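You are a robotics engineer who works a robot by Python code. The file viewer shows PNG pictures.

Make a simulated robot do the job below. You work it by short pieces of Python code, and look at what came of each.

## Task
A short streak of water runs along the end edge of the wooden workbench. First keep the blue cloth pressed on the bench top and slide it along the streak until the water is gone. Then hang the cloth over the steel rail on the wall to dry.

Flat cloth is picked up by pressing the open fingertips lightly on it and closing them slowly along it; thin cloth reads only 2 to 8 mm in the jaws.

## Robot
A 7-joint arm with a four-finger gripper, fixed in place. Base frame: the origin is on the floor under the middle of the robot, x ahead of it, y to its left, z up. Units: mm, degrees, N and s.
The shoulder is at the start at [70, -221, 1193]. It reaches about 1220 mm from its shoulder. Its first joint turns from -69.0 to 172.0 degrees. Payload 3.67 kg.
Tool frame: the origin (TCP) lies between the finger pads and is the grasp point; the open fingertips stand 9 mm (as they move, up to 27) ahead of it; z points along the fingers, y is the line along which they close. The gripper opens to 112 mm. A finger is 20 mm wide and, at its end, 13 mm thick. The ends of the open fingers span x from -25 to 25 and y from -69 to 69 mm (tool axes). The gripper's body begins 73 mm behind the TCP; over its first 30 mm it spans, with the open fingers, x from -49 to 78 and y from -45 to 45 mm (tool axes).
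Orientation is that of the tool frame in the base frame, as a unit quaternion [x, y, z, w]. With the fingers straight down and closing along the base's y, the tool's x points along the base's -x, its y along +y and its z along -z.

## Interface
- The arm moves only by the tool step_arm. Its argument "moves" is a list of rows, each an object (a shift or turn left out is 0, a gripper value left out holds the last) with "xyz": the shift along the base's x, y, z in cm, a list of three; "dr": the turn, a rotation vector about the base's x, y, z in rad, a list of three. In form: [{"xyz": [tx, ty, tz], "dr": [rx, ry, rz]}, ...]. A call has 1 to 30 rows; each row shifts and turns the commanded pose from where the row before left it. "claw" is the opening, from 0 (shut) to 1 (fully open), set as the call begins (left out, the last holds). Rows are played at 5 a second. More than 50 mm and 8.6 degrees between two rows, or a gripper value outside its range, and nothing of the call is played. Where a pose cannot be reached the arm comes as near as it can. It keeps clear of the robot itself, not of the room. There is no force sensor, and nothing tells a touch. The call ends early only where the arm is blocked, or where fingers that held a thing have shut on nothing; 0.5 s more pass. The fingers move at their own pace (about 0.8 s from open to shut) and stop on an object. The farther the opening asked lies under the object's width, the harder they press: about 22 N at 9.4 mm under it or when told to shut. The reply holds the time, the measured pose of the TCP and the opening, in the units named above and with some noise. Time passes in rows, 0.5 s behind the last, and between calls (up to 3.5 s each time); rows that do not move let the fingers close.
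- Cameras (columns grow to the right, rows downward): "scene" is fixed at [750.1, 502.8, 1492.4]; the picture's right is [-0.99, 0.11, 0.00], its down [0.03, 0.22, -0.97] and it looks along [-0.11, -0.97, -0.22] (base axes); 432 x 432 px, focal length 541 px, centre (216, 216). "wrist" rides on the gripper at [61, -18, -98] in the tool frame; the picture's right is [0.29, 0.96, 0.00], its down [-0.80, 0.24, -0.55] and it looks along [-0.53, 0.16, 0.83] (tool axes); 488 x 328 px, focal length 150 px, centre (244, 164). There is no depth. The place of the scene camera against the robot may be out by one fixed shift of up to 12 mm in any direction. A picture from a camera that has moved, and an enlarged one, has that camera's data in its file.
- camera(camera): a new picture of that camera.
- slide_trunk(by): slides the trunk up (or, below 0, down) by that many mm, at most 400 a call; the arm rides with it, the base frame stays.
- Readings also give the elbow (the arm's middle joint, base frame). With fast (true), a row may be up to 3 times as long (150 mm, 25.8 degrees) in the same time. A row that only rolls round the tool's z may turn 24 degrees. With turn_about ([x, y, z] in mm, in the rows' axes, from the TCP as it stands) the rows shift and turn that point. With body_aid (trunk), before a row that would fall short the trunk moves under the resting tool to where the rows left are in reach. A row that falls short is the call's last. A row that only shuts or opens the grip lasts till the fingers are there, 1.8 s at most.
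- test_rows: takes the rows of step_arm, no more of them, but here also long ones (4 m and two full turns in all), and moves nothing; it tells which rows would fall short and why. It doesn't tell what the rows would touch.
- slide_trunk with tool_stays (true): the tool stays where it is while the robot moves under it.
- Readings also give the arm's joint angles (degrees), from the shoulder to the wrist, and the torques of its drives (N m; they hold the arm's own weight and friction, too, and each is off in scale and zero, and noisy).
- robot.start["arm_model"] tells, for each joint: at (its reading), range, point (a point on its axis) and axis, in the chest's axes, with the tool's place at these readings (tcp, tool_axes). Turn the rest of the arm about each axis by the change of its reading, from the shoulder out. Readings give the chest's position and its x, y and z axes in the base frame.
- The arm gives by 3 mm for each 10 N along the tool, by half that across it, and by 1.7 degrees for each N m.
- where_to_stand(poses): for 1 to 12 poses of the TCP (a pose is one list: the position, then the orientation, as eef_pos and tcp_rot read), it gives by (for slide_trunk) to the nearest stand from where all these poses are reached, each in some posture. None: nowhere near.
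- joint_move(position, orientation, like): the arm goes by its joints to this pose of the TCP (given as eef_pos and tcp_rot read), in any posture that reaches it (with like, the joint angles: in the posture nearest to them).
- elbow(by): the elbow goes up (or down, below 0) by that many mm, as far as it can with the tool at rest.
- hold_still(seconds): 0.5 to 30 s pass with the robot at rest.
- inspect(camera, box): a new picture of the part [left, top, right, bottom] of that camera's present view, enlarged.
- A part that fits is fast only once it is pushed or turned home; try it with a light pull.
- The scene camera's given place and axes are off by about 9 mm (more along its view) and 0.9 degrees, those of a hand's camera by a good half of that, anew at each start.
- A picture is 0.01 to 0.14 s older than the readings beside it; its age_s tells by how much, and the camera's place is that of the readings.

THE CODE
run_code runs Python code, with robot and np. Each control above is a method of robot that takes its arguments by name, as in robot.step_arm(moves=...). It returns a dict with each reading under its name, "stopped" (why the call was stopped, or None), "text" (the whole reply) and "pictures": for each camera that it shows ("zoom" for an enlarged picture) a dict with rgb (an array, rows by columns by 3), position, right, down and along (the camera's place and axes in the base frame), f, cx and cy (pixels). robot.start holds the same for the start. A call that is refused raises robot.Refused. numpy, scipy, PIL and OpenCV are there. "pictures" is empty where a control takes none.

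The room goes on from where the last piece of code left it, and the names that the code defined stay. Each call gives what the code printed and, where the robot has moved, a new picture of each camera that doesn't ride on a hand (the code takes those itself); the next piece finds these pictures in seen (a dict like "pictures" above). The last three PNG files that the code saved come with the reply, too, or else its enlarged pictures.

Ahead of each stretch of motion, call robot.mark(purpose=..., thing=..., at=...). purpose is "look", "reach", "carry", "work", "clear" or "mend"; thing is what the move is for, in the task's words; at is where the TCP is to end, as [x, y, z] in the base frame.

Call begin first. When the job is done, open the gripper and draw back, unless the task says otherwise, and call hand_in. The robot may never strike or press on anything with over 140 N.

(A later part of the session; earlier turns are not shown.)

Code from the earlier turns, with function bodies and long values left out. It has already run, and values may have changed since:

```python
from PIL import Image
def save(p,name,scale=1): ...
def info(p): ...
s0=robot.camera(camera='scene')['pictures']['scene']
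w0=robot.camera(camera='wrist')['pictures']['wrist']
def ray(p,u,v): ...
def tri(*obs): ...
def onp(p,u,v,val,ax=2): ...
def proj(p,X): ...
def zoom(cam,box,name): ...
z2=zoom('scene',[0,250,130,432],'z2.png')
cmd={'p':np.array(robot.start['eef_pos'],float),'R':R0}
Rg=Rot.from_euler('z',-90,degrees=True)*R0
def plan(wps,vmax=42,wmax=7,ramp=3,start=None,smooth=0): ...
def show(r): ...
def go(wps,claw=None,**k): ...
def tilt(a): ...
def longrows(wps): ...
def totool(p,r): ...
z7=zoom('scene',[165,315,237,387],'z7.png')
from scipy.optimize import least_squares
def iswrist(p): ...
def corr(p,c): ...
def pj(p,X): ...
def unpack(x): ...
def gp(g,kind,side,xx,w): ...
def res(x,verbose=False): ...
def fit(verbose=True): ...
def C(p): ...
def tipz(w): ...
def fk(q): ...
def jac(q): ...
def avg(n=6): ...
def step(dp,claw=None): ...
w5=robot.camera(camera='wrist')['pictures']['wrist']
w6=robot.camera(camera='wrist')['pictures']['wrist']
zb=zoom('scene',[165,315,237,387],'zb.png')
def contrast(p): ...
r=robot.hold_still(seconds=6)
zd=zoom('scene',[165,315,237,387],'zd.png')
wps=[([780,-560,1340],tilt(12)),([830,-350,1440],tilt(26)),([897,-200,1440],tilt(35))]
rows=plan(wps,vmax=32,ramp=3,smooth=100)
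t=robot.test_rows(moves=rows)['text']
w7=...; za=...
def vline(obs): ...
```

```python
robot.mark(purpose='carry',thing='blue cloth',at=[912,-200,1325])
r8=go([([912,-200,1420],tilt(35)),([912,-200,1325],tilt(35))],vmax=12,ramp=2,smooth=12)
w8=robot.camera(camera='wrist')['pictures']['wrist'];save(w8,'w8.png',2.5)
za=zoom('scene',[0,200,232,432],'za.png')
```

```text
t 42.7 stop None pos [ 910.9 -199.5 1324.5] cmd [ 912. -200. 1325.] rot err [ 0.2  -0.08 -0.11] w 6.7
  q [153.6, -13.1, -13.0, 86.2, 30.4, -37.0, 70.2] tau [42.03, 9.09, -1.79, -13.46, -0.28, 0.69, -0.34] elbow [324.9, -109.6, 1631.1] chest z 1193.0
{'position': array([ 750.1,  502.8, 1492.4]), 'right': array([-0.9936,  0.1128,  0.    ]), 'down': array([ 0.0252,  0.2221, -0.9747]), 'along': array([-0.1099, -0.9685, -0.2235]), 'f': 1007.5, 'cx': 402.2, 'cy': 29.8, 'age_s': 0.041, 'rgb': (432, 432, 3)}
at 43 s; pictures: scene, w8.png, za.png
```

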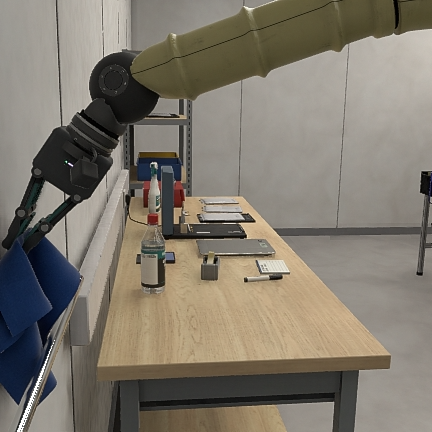

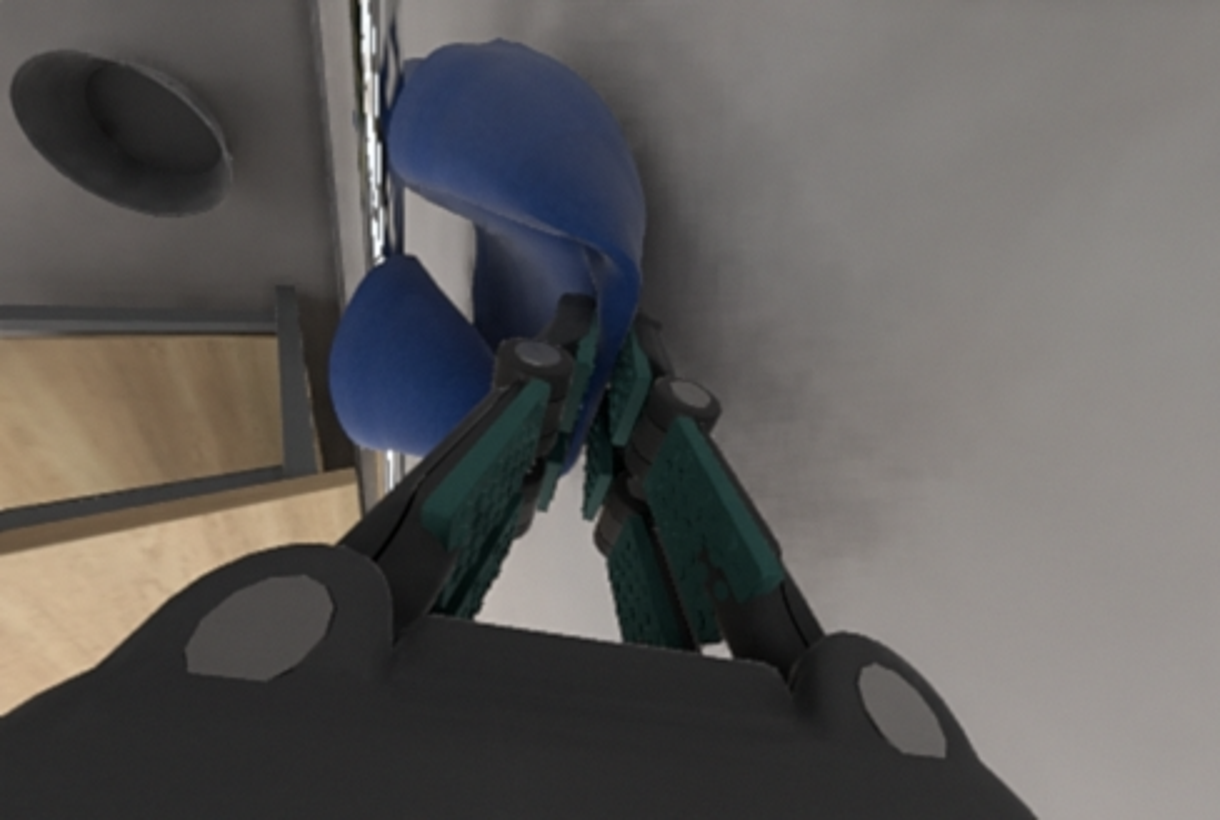

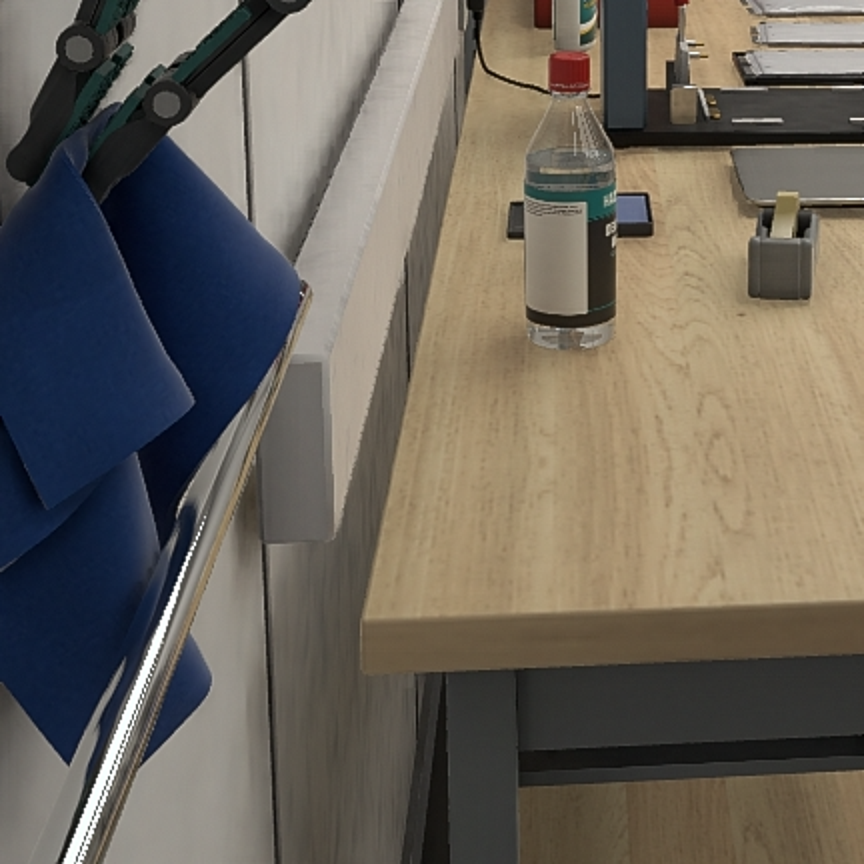

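```python
robot.mark(purpose='carry',thing='blue cloth',at=[856,-200,1260])
r9=go([([880,-200,1298],tilt(35)),([856,-200,1260],tilt(37))],vmax=10,ramp=2,smooth=15)
w9=robot.camera(camera='wrist')['pictures']['wrist'];save(w9,'w9.png',2.5)
za=zoom('scene',[0,232,200,432],'za.png')
```

```text
t 45.7 stop None pos [ 855.6 -201.  1259.6] cmd [ 856. -200. 1260.] rot err [-0.05  0.23  0.15] w 6.7
  q [157.7, -11.5, -8.1, 100.4, 32.7, -24.2, 65.3] tau [37.4, 9.3, -0.6, -13.09, -0.12, 0.99, -0.36] elbow [298.9, -123.2, 1651.4] chest z 1193.0
{'position': array([ 750.1,  502.8, 1492.4]), 'right': array([-0.9936,  0.1128,  0.    ]), 'down': array([ 0.0252,  0.2221, -0.9747]), 'along': array([-0.1099, -0.9685, -0.2235]), 'f': 1168.7, 'cx': 466.6, 'cy': -34.6, 'age_s': 0.041, 'rgb': (432, 432, 3)}
at 46 s; pictures: scene, w9.png, za.png
```

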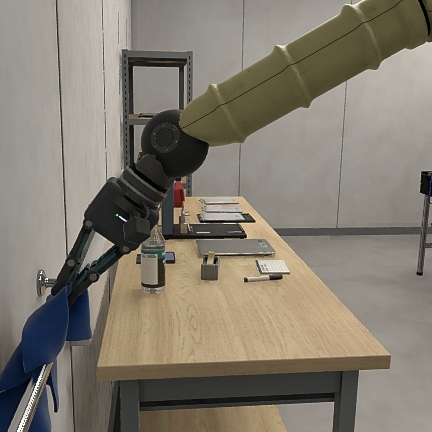

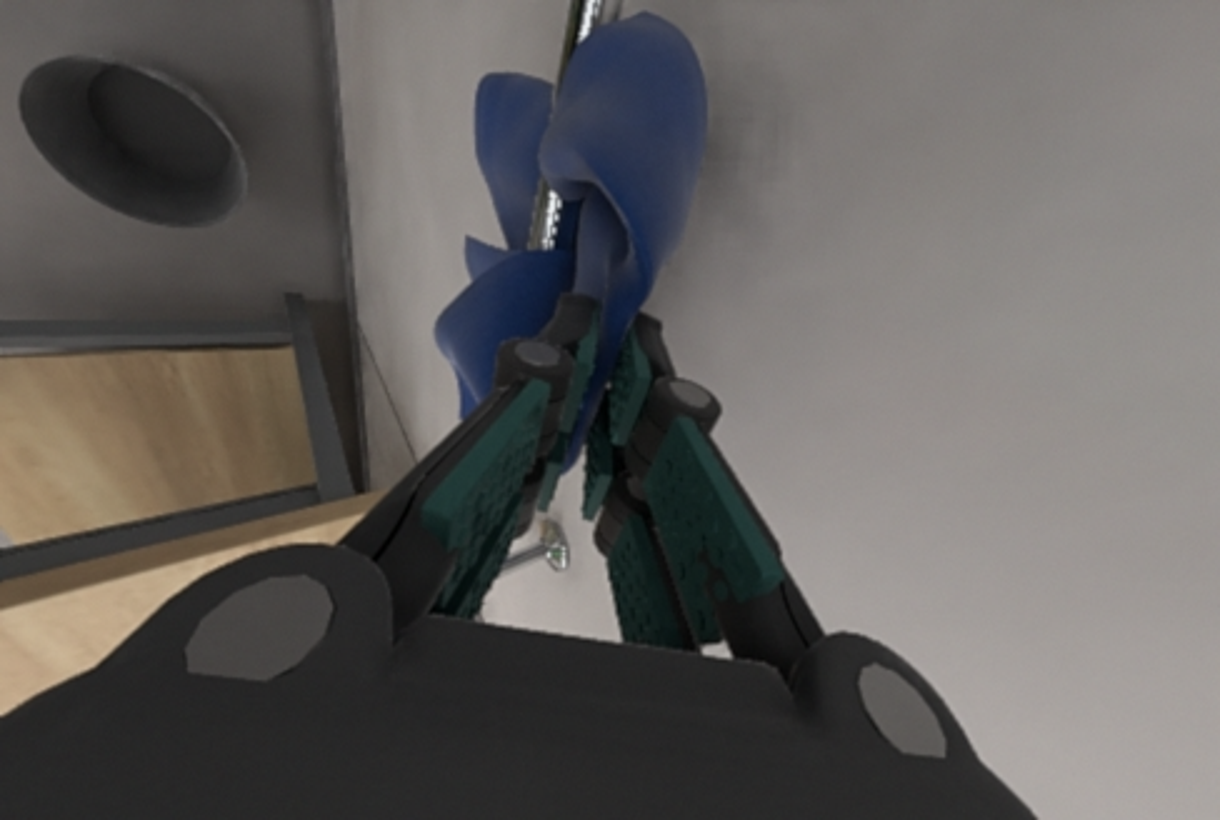

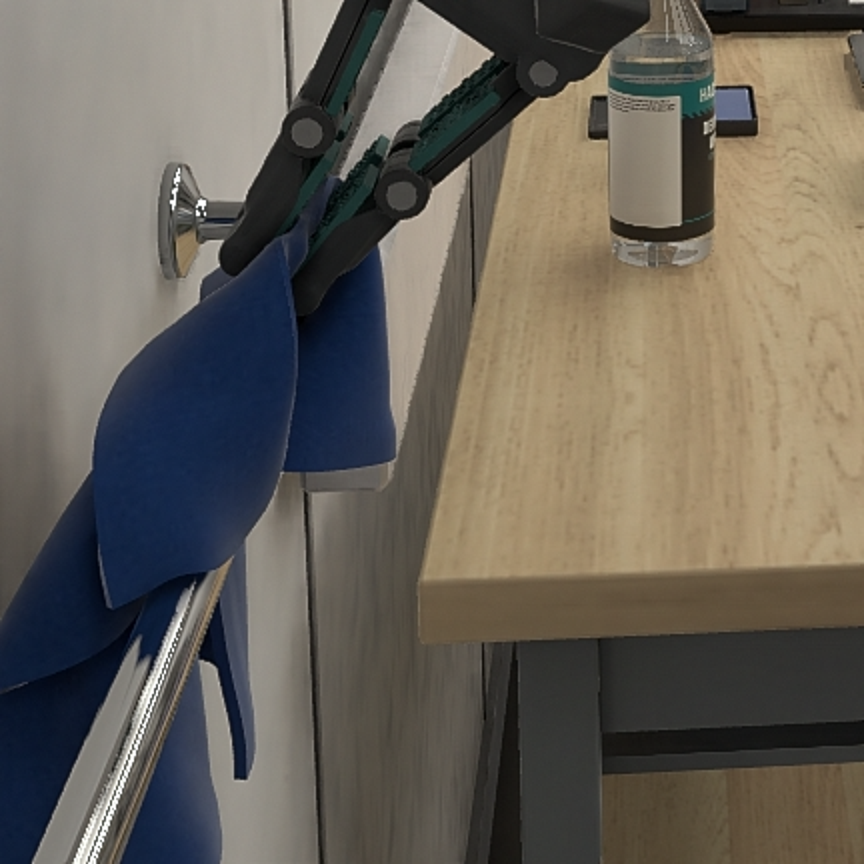

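```python
def tcp_for(dx,dz,a): 
    return np.array([882+dx,-200,1174.5+dz])-tilt(a).apply([0,0,26])
wps=[(tcp_for(-42,54,37),tilt(37)),(tcp_for(-64,28,37),tilt(37)),(tcp_for(-69,0,37),tilt(37))]
print([w[0].round() for w in wps])
t=robot.test_rows(moves=plan(wps,vmax=10,ramp=2,smooth=12))['text'];print(t)
if 'every row' in t:
    robot.mark(purpose='carry',thing='blue cloth',at=[float(v) for v in wps[-1][0].round()])
    r10=go(wps,vmax=10,ramp=2,smooth=12)
    w10=robot.camera(camera='wrist')['pictures']['wrist'];save(w10,'w10.png',2.5)
    za=zoom('scene',[0,272,160,432],'za.png')
```

```text
[array([ 824., -200., 1249.]), array([ 802., -200., 1223.]), array([ 797., -200., 1195.])]
every row is in reach
t 48.7 stop None pos [ 796.2 -199.4 1195.3] cmd [ 797.4 -200.  1195.3] rot err [0.08 0.16 0.03] w 6.7
  q [159.7, -8.0, -3.5, 111.9, 34.0, -13.1, 61.5] tau [35.31, 7.73, 2.86, -12.07, -0.11, 0.79, -0.37] elbow [285.2, -153.7, 1665.7] chest z 1193.0
{'position': array([ 750.1,  502.8, 1492.4]), 'right': array([-0.9936,  0.1128,  0.    ]), 'down': array([ 0.0252,  0.2221, -0.9747]), 'along': array([-0.1099, -0.9685, -0.2235]), 'f': 1460.9, 'cx': 583.2, 'cy': -151.2, 'age_s': 0.025, 'rgb': (432, 432, 3)}
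at 49 s; pictures: scene, w10.png, za.png
```

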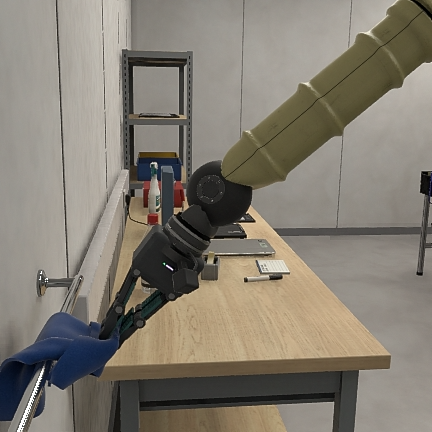

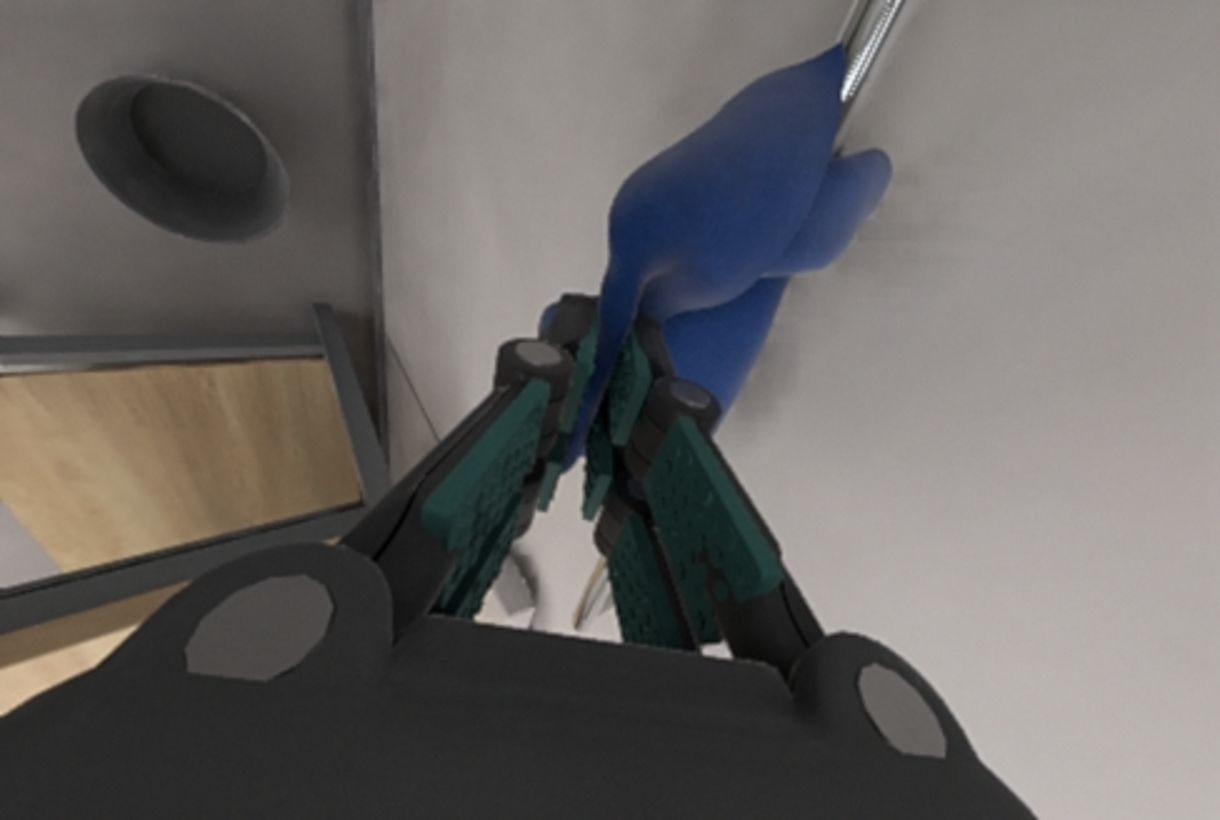

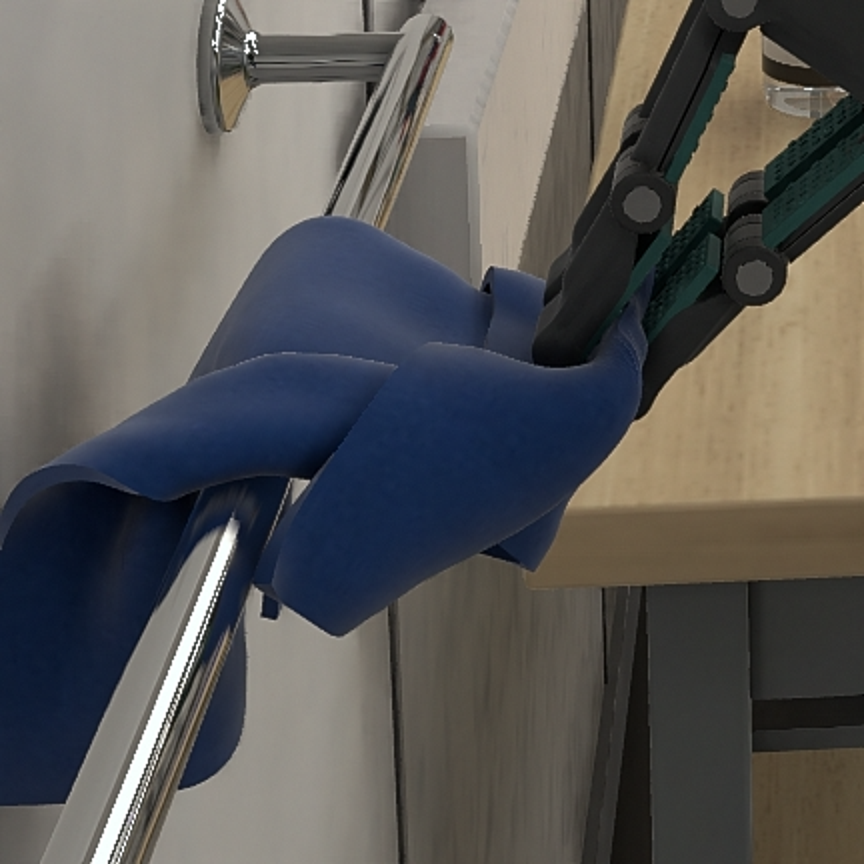

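```python
wps=[(tcp_for(-61,-22,33),tilt(33)),(tcp_for(-46,-40,29),tilt(29))]
print([w[0].round() for w in wps])
t=robot.test_rows(moves=plan(wps,vmax=10,ramp=2,smooth=12))['text'];print(t)
if 'every row' in t:
    robot.mark(purpose='carry',thing='blue cloth',at=[float(v) for v in wps[-1][0].round()])
    r11=go(wps,vmax=10,ramp=2,smooth=12)
    w11=robot.camera(camera='wrist')['pictures']['wrist'];save(w11,'w11.png',2.5)
    za=zoom('scene',[0,272,160,432],'za.png')
```

```text
[array([ 807., -200., 1174.]), array([ 823., -200., 1157.])]
every row is in reach
t 51.0 stop None pos [ 822.7 -198.8 1157.3] cmd [ 823.4 -200.  1157.2] rot err [ 0.12 -0.25 -0.14] w 6.7
  q [153.5, -10.9, -6.8, 105.5, 33.1, -22.1, 64.1] tau [39.13, 7.49, 0.18, -11.55, -0.06, 0.76, -0.31] elbow [331.7, -126.3, 1635.1] chest z 1193.0
{'position': array([ 750.1,  502.8, 1492.4]), 'right': array([-0.9936,  0.1128,  0.    ]), 'down': array([ 0.0252,  0.2221, -0.9747]), 'along': array([-0.1099, -0.9685, -0.2235]), 'f': 1460.9, 'cx': 583.2, 'cy': -151.2, 'age_s': 0.035, 'rgb': (432, 432, 3)}
at 51 s; pictures: scene, w11.png, za.png
```

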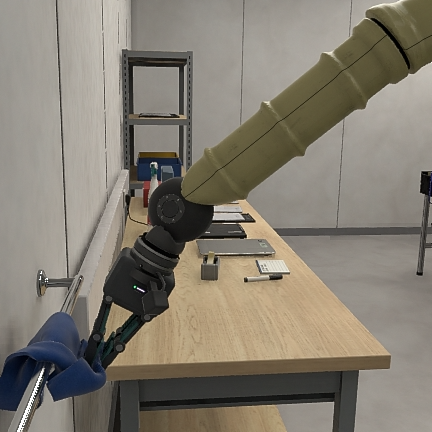

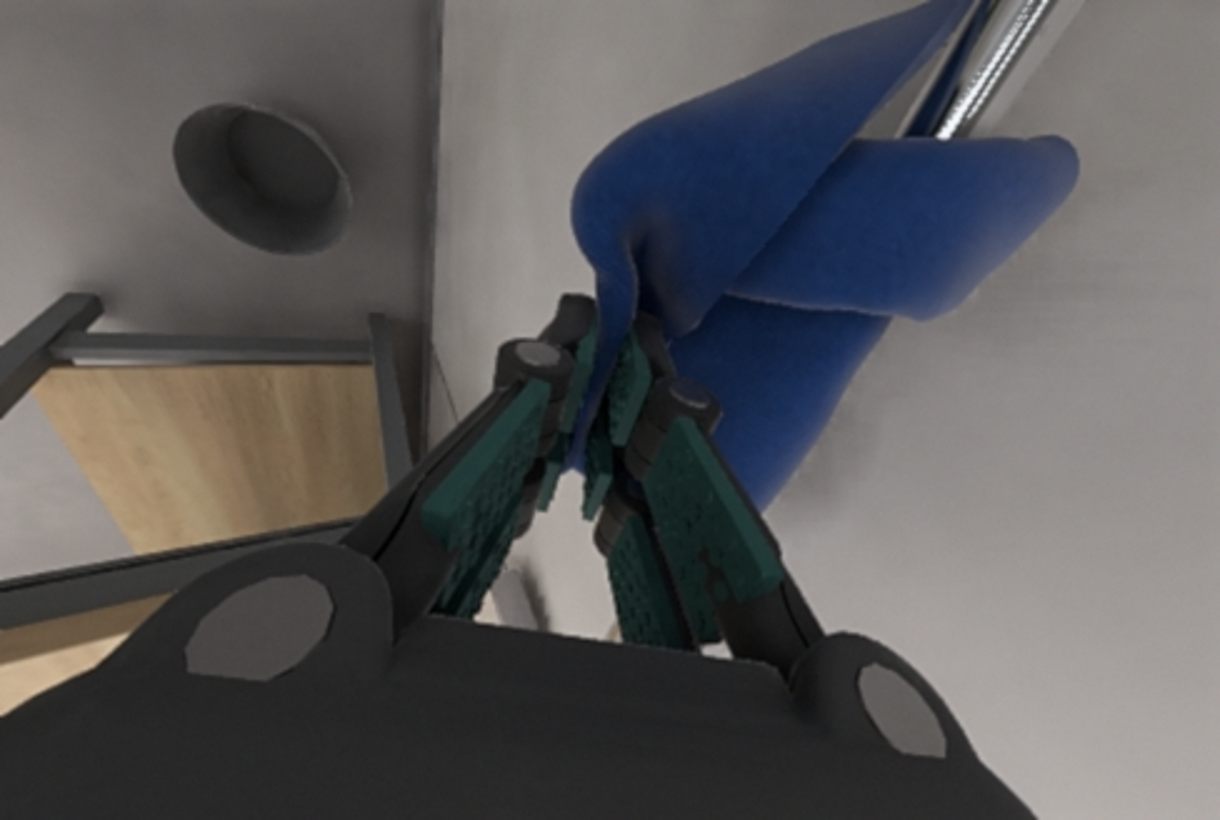

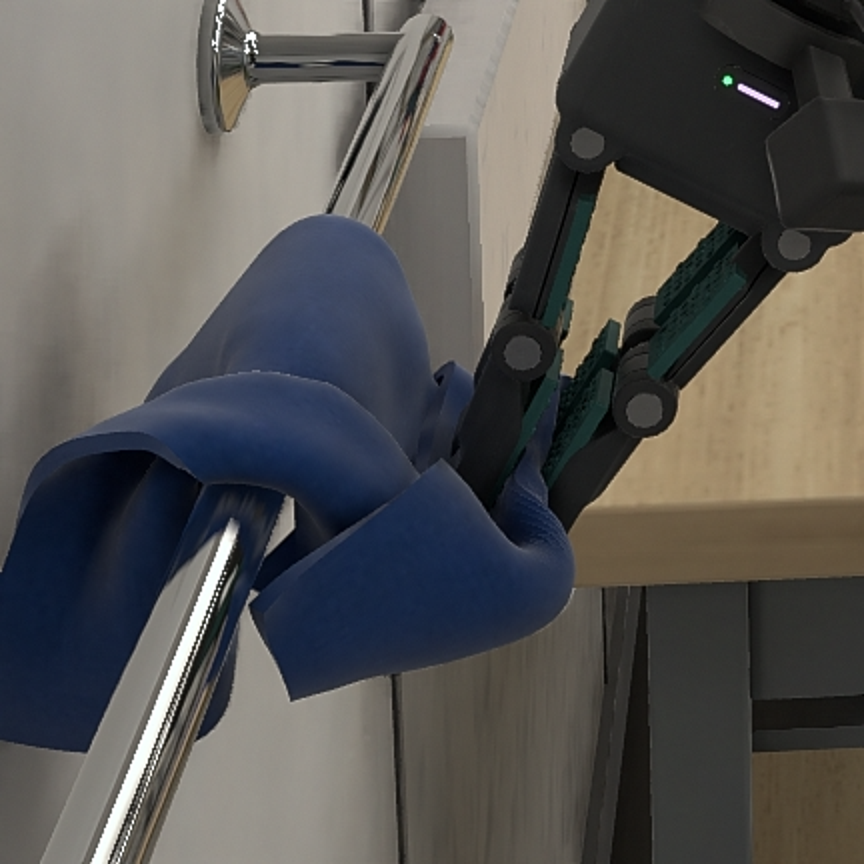

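```python
S=C(s0)
def zs(box,u,v): 
    k=(box[2]-box[0])/864;return box[0]+u*k,box[1]+v*k
b9=[0,232,200,432];b10=[0,272,160,432]
print('far corner r9',tri((S,*zs(b9,243,778)),(C(w9),466/2.5,236/2.5)))
print('far corner r10',[onp(S,*zs(b10,270,617),y,1).tolist() for y in(-240,-260,-280,-300)])
print('near hem r10',[onp(S,*zs(b10,40,803),y,1).tolist() for y in(-130,-150,-170)],[onp(S,*zs(b10,238,750),y,1).tolist() for y in(-170,-190,-210)])
print('near hem r11',[onp(S,*zs(b10,70,750),y,1).tolist() for y in(-130,-150,-170)],[onp(S,*zs(b10,228,715),y,1).tolist() for y in(-170,-190,-210)])
print('near lobe r9',[onp(C(w9),480/2.5,78/2.5,x,0).tolist() for x in (880,890,900)])
print('span on rail',onp(S,*zs(b10,240,487),1182),onp(S,*zs(b10,345,216),1186))
print('bulge',tri((S,*zs(b10,25,480)),(C(w11),1075/2.5,150/2.5)))
zg=zoom('scene',[0,340,92,432],'zg.png')
a=(255*(zg['rgb']/255.)**0.55).astype('uint8');Image.fromarray(a).resize((864,864),Image.BICUBIC).save('zg.png')
```

```text
far corner r9 (array([ 889. , -208.2, 1061.5]), [0.1, 0.1])
far corner r10 [[902.0, -240.0, 1083.9], [906.0, -260.0, 1072.8], [910.1, -280.0, 1061.7], [914.1, -300.0, 1050.6]]
near hem r10 [[933.2, -130.0, 1100.9], [939.0, -150.0, 1088.3], [944.7, -170.0, 1075.8]] [[897.2, -170.0, 1087.5], [901.5, -190.0, 1075.3], [905.8, -210.0, 1063.2]]
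near hem r11 [[925.8, -130.0, 1113.9], [931.3, -150.0, 1101.8], [936.8, -170.0, 1089.7]] [[899.1, -170.0, 1097.1], [903.5, -190.0, 1085.2], [907.8, -210.0, 1073.3]]
near lobe r9 [[880.0, -126.8, 1088.2], [890.0, -125.2, 1061.6], [900.0, -123.5, 1035.0]]
span on rail [ 883.2 -121.2 1182. ] [ 882.7 -269.3 1186. ]
bulge (array([ 923.9, -106.5, 1188.9]), [3.9, 3.9])
{'position': array([ 750.1,  502.8, 1492.4]), 'right': array([-0.9936,  0.1128,  0.    ]), 'down': array([ 0.0252,  0.2221, -0.9747]), 'along': array([-0.1099, -0.9685, -0.2235]), 'f': 2540.7, 'cx': 1014.3, 'cy': -582.3, 'age_s': 0.035, 'rgb': (432, 432, 3)}
at 51 s; pictures: zg.png
```

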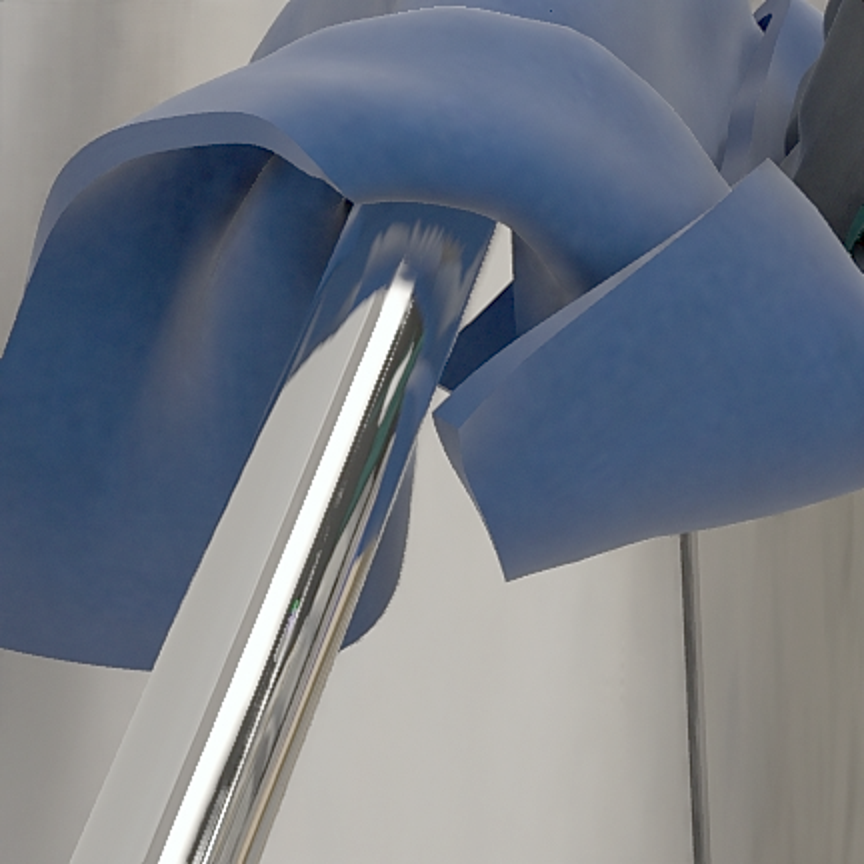

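```python
wps=[(tcp_for(-42,-6,31),tilt(31))]
robot.mark(purpose='carry',thing='blue cloth',at=[float(v) for v in wps[-1][0].round()])
r12=go(wps,vmax=9,ramp=1)
w12=robot.camera(camera='wrist')['pictures']['wrist'];save(w12,'w12.png',2.5)
za=zoom('scene',[0,272,160,432],'za.png')
```

```text
t 52.7 stop None pos [ 827.1 -200.3 1190.5] cmd [ 826.6 -200.  1190.8] rot err [-0.02 -0.    0.08] w 6.7
  q [155.5, -11.4, -7.4, 104.7, 32.9, -23.5, 64.5] tau [38.06, 8.76, 0.21, -12.45, -0.14, 0.66, -0.14] elbow [316.9, -124.7, 1639.2] chest z 1193.0
{'position': array([ 750.1,  502.8, 1492.4]), 'right': array([-0.9936,  0.1128,  0.    ]), 'down': array([ 0.0252,  0.2221, -0.9747]), 'along': array([-0.1099, -0.9685, -0.2235]), 'f': 1460.9, 'cx': 583.2, 'cy': -151.2, 'age_s': 0.039, 'rgb': (432, 432, 3)}
at 53 s; pictures: scene, w12.png, za.png
```

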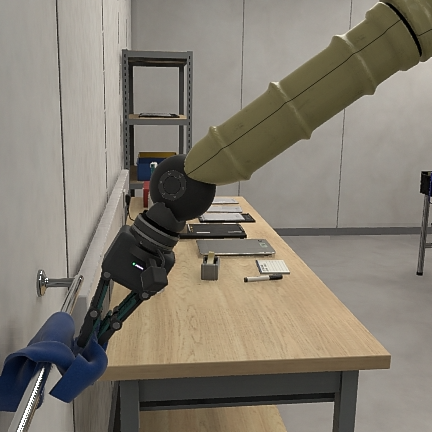

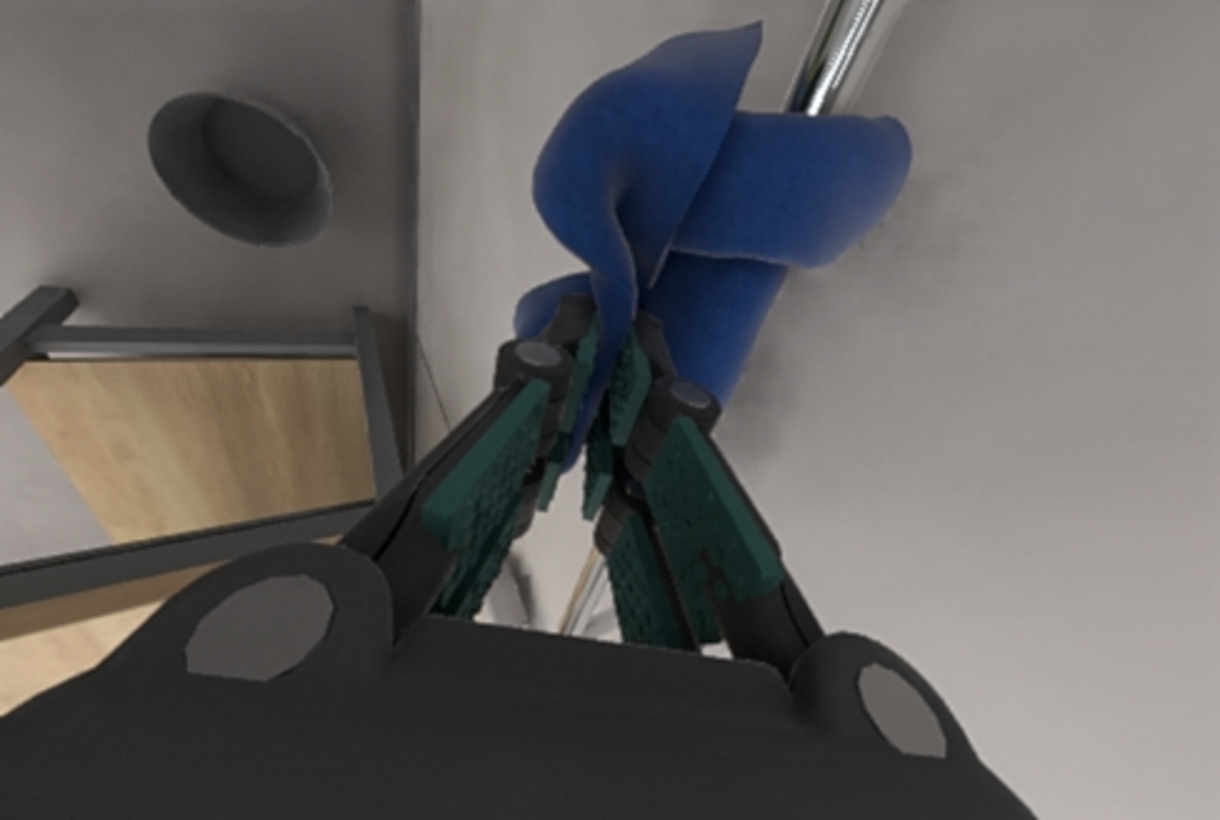

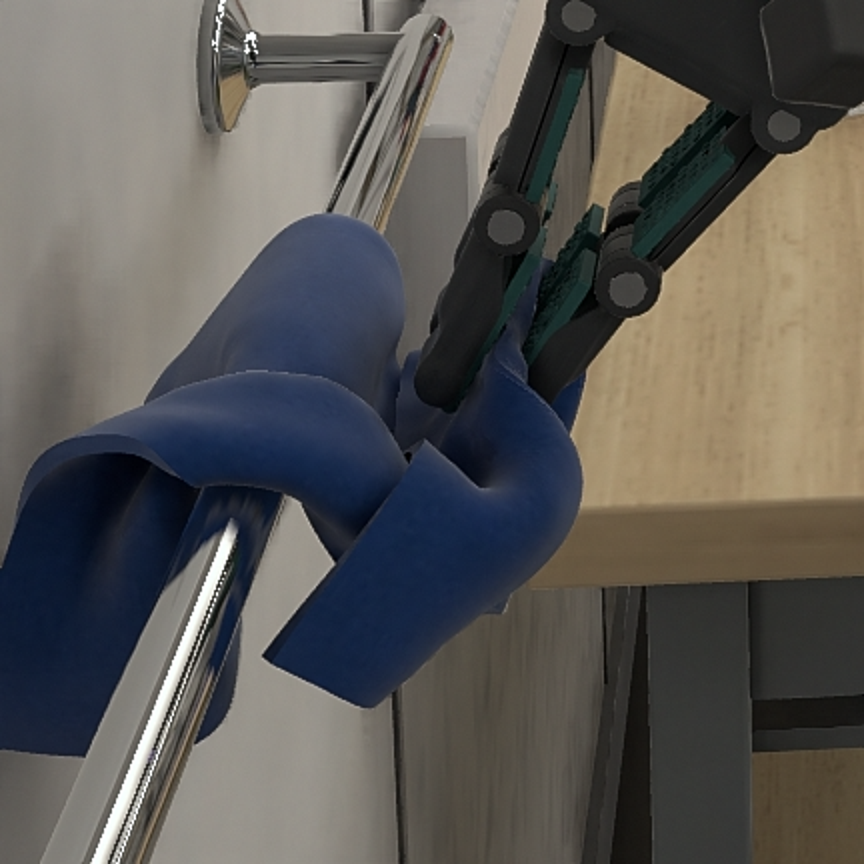

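```python
robot.mark(purpose='clear',thing='blue cloth',at=[800,-200,1190])
r=step([0,0,0],0.15)
r13=go([([800,-200,1192],tilt(31))],claw=0.35,vmax=9,ramp=1)
w13=robot.camera(camera='wrist')['pictures']['wrist'];save(w13,'w13.png',2.5)
za=zoom('scene',[0,272,160,432],'za.png')
```

```text
t 53.3 stop None pos [ 827.4 -200.5 1190.2] cmd [ 826.6 -200.  1190.8] rot err [ 0.1   0.08 -0.06] w 17.1
  q [155.4, -11.4, -7.4, 104.6, 32.9, -23.5, 64.5] tau [38.35, 9.5, 0.47, -12.61, -0.06, 0.84, -0.33] elbow [316.9, -124.7, 1639.2] chest z 1193.0
t 54.5 stop None pos [ 799.9 -200.9 1193.1] cmd [ 800. -200. 1192.] rot err [ 0.1   0.08 -0.06] w 38.8
  q [158.2, -11.1, -6.5, 108.5, 33.1, -22.0, 63.8] tau [35.9, 8.34, -0.2, -10.46, -0.23, 0.7, -0.02] elbow [293.4, -123.3, 1653.4] chest z 1193.0
{'position': array([ 750.1,  502.8, 1492.4]), 'right': array([-0.9936,  0.1128,  0.    ]), 'down': array([ 0.0252,  0.2221, -0.9747]), 'along': array([-0.1099, -0.9685, -0.2235]), 'f': 1460.9, 'cx': 583.2, 'cy': -151.2, 'age_s': 0.026, 'rgb': (432, 432, 3)}
at 55 s; pictures: scene, w13.png, za.png
```

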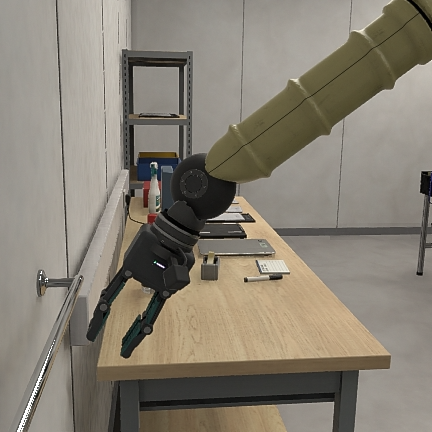

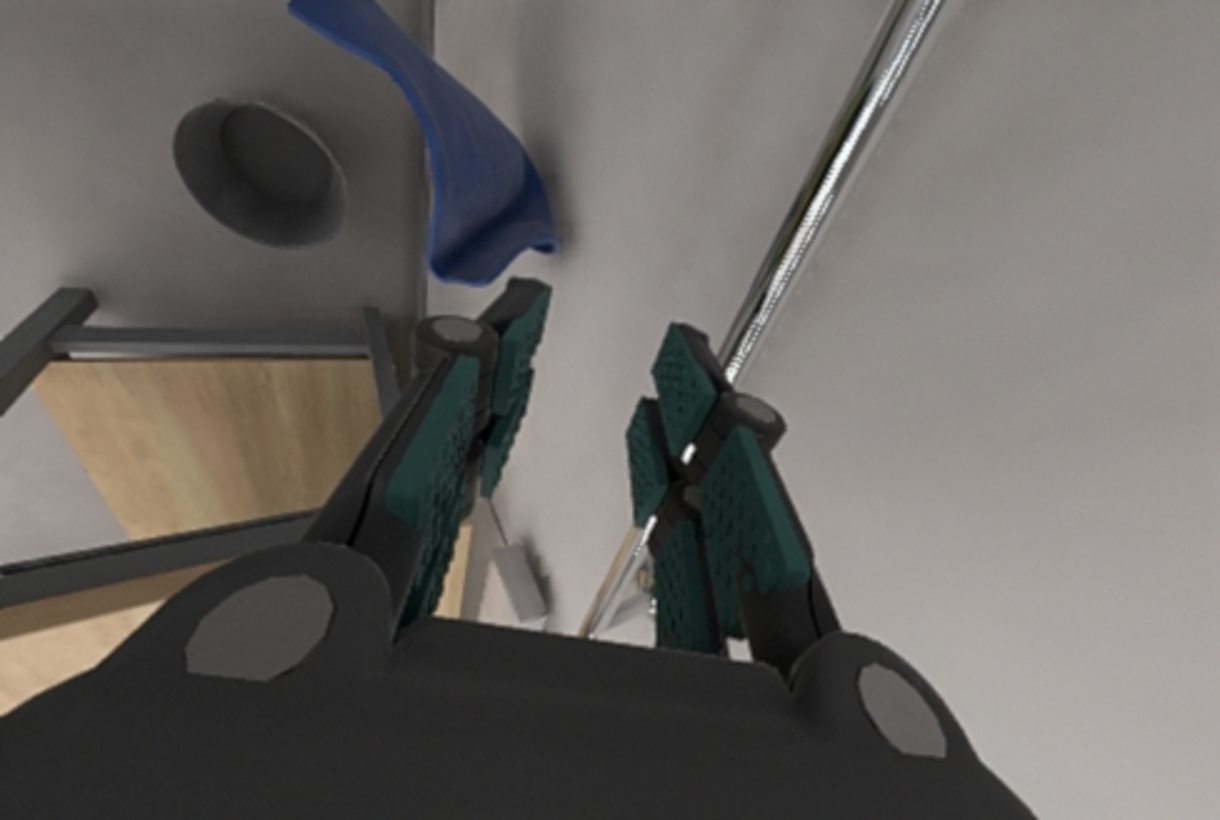

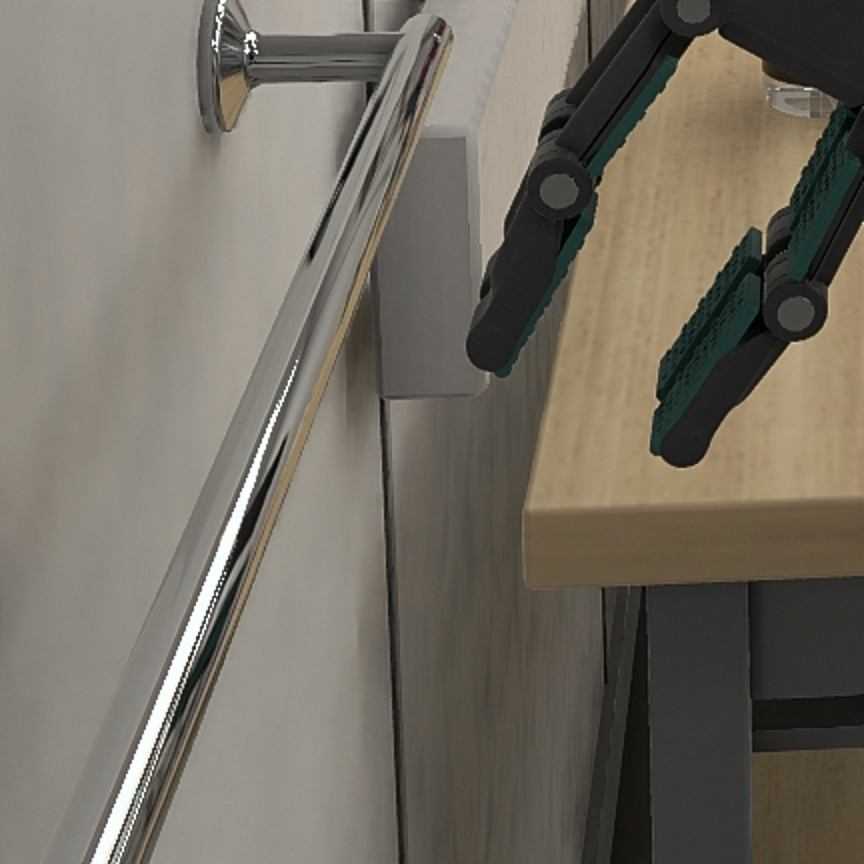

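```python
r=robot.hold_still(seconds=1.0)
w14=robot.camera(camera='wrist')['pictures']['wrist'];save(w14,'w14.png',2.5)
zh=zoom('wrist',[40,0,220,121],'zh.png')
print(r['trunk travel left (down, up)'])
for p in ([850,-200,25],[800,-150,25],[700,-150,25],[600,-150,25]):
    for a in (0,20,40):
        print(p,a,robot.where_to_stand(poses=[p+list(tilt(a).as_quat())])['text'])
```

```text
{'position': array([ 733.9, -139.2, 1268.4]), 'right': array([0.8206, 0.2891, 0.4931]), 'down': array([-0.0784, -0.7975,  0.5982]), 'along': array([ 0.5661, -0.5295, -0.6318]), 'f': 405.4, 'cx': 553.0, 'cy': 444.6, 'age_s': 0.038, 'rgb': (328, 488, 3)}
[-641.0, 199.0]
[850, -200, 25] 0 by: -600.0
[850, -200, 25] 20 by: -600.0
[850, -200, 25] 40 by: -500.0
[800, -150, 25] 0 by: -600.0
[800, -150, 25] 20 by: -500.0
[800, -150, 25] 40 by: -500.0
[700, -150, 25] 0 by: -500.0
[700, -150, 25] 20 by: -400.0
[700, -150, 25] 40 by: -400.0
[600, -150, 25] 0 by: -400.0
[600, -150, 25] 20 by: -300.0
[600, -150, 25] 40 by: -300.0
at 57 s; pictures: scene, w14.png, zh.png
```

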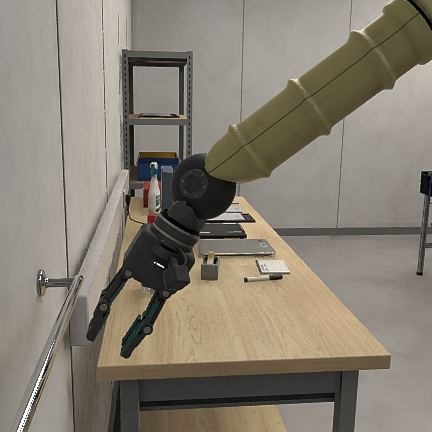

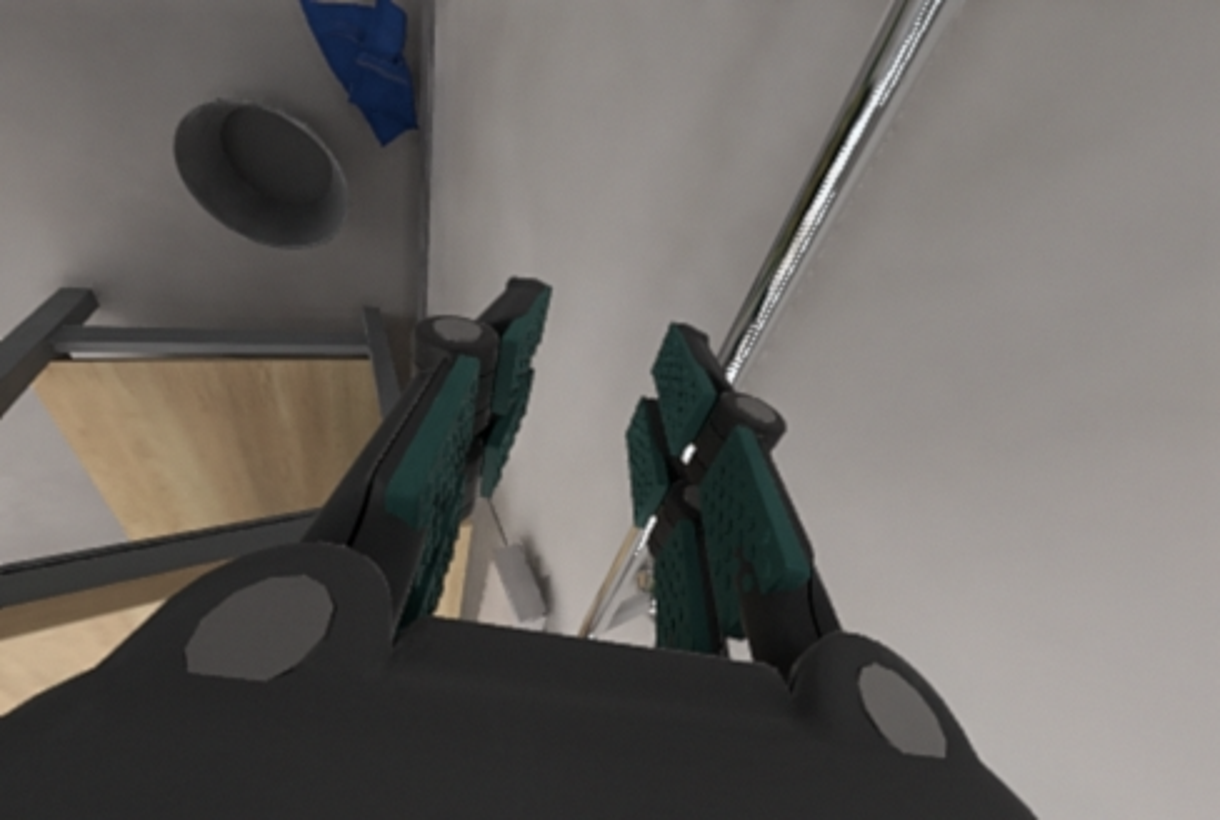

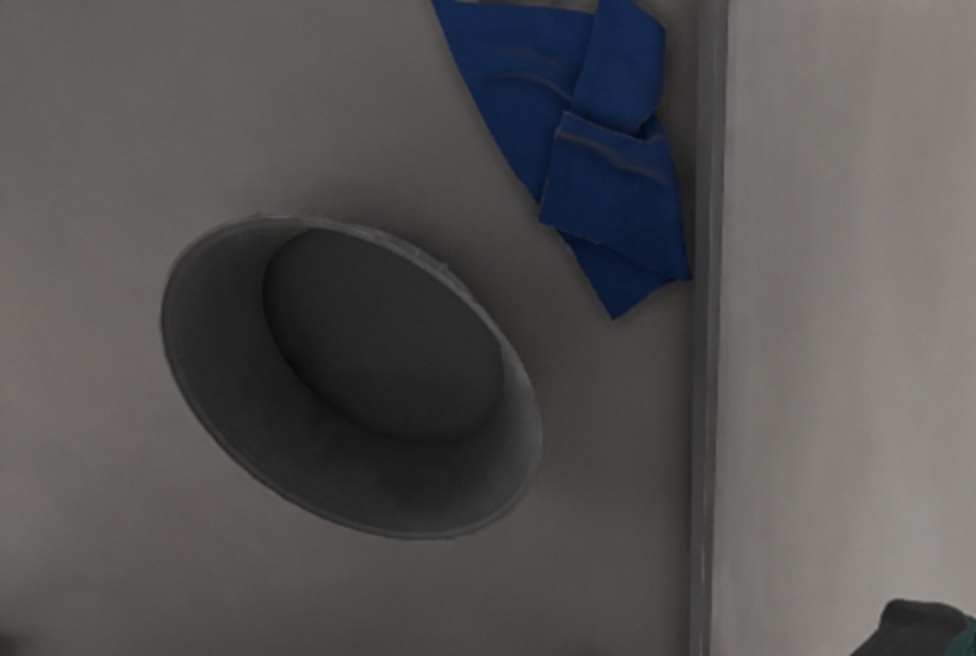

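```python
print('cloth',[onp(C(zh),u/2,v/2,5)[:2].tolist() for u,v in [(433,0),(540,218),(615,320),(691,279),(665,28),(600,12),(565,112),(640,135),(694,150)]])
def rimfit(obs):
    def f(x):
        return [np.hypot(*(onp2(C(p),u/sc,v/sc,x[2])[:2]-x[:2]))-x[3] for p,sc,u,v in obs]
    return least_squares(f,[700,-330,280,110]).x.round()
def onp2(p,u,v,val,ax=2):
    o,d=ray(p,u,v);return o+d*(val-o[ax])/d[ax]
print('bin rim',rimfit([(zh,2,161,320),(zh,2,275,215),(zh,2,542,440),(zh,2,425,540),(zh,2,440,270),(zh,2,250,470),(w0,2.5,592,130),(w0,2.5,680,125),(w0,2.5,638,73),(w0,2.5,632,184),(w7,2.5,53,92),(w7,2.5,110,53),(w7,2.5,246,163),(w7,2.5,192,202),(w8,2.5,10,90),(w8,2.5,72,50),(w8,2.5,234,175),(w8,2.5,175,217)]))
print('base front',onp(C(w0),815/2.5,35/2.5,1550),onp(C(w0),815/2.5,35/2.5,300),onp(C(w0),815/2.5,35/2.5,700))
for n,w in dict(w0=w0,w6=w6,w14=w14).items(): print(n,[onp(C(w),u,v,0)[:2].round().tolist() for u,v in[(0,0),(244,0),(488,0)]])
```

```text
cloth [[722.3, -60.0], [793.7, -199.1], [859.7, -273.3], [937.6, -211.2], [910.7, -6.5], [854.2, -16.7], [820.9, -103.6], [887.3, -98.6], [938.7, -93.5]]
bin rim [ 655. -349.  272.  119.]
base front [ 743.8 -408.1 1550. ] [357.4  -5.3 300. ] [ 481.  -134.2  700. ]
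w0 [[864.0, -2142.0], [370.0, -503.0], [-127.0, 1145.0]]
w6 [[-628.0, -777.0], [668.0, -387.0], [1969.0, 4.0]]
w14 [[328.0, -214.0], [1385.0, 201.0], [5995.0, 2015.0]]
at 57 s; pictures: none, as the robot has not moved
```

```python
robot.mark(purpose='mend',thing='blue cloth',at=[800,-110,300])
r=robot.slide_trunk(by=-400);cmd['p']=cmd['p']+[0,0,-400];show(r)
if not r['stopped']:
    r=robot.slide_trunk(by=-220);cmd['p']=cmd['p']+[0,0,-220];show(r)
w15=robot.camera(camera='wrist')['pictures']['wrist'];save(w15,'w15.png',2.5)
print(robot.test_rows(moves=plan([([800,-90,260],tilt(10))],vmax=35))['text'])
```

```text
t 61.7 stop None pos [ 799.5 -199.2  793. ] cmd [ 800. -200.  792.] rot err [-0.02 -0.    0.08] w 38.8
  q [158.2, -11.2, -6.6, 108.6, 33.4, -22.2, 63.5] tau [33.94, 8.92, 0.62, -12.31, -0.01, 0.62, -0.34] elbow [292.1, -121.5, 1255.0] chest z 793.7
t 65.0 stop None pos [ 798.5 -198.5  572.5] cmd [ 800. -200.  572.] rot err [-0.06  0.08 -0.1 ] w 38.8
  q [158.1, -11.1, -6.5, 108.5, 33.2, -22.1, 63.7] tau [35.53, 9.21, 0.17, -11.14, 0.04, 0.53, -0.46] elbow [292.5, -124.7, 1032.8] chest z 573.0
every row is in reach
at 65 s; pictures: scene, w15.png
```

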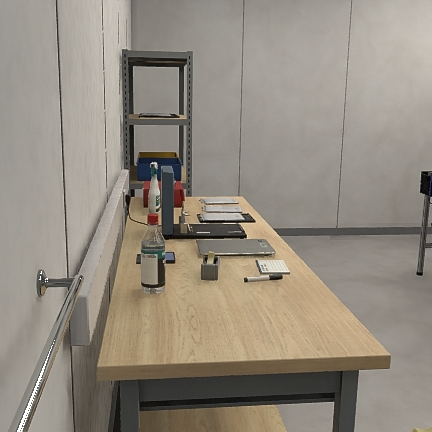

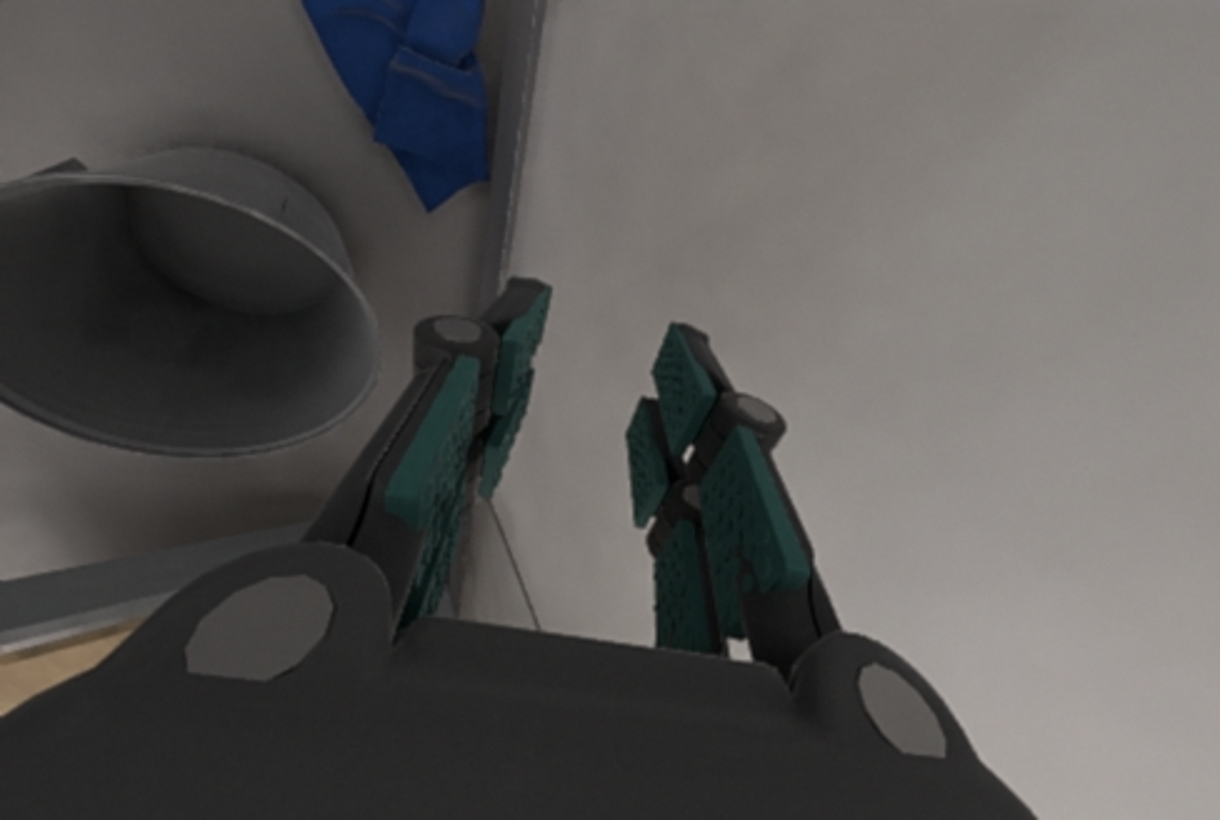

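```python
robot.mark(purpose='mend',thing='blue cloth',at=[785,-60,250])
r16=go([([785,-60,250],Rg)],claw=0.6,vmax=35)
w16=robot.camera(camera='wrist')['pictures']['wrist']
def bright(p,name,sc=2,g=0.6):
    a=(255*(p['rgb']/255.)**g).astype('uint8');im=Image.fromarray(a);im.resize((int(im.width*sc),int(im.height*sc)),Image.BICUBIC).save(name)
bright(w16,'w16.png',2.5)
zi=zoom('wrist',[150,45,345,200],'zi.png');bright(zi,'zi.png',2.5)
```

```text
t 68.1 stop None pos [784.7 -60.  250.3] cmd [785. -60. 250.] rot err [ 0.24  0.08 -0.16] w 66.8
  q [127.7, -14.5, 3.3, 93.4, 11.5, -33.7, 94.1] tau [49.26, 11.43, 1.94, -8.9, -0.18, 0.08, -0.39] elbow [490.6, -88.3, 851.6] chest z 573.0
{'position': array([767.2,   1.3, 347.6]), 'right': array([9.584e-01, 2.856e-01, 3.000e-04]), 'down': array([ 0.2381, -0.7995,  0.5515]), 'along': array([ 0.1578, -0.5285, -0.8342]), 'f': 316.5, 'cx': 236.6, 'cy': 251.8, 'age_s': 0.025, 'rgb': (328, 488, 3)}
at 68 s; pictures: scene, w16.png, zi.png
```

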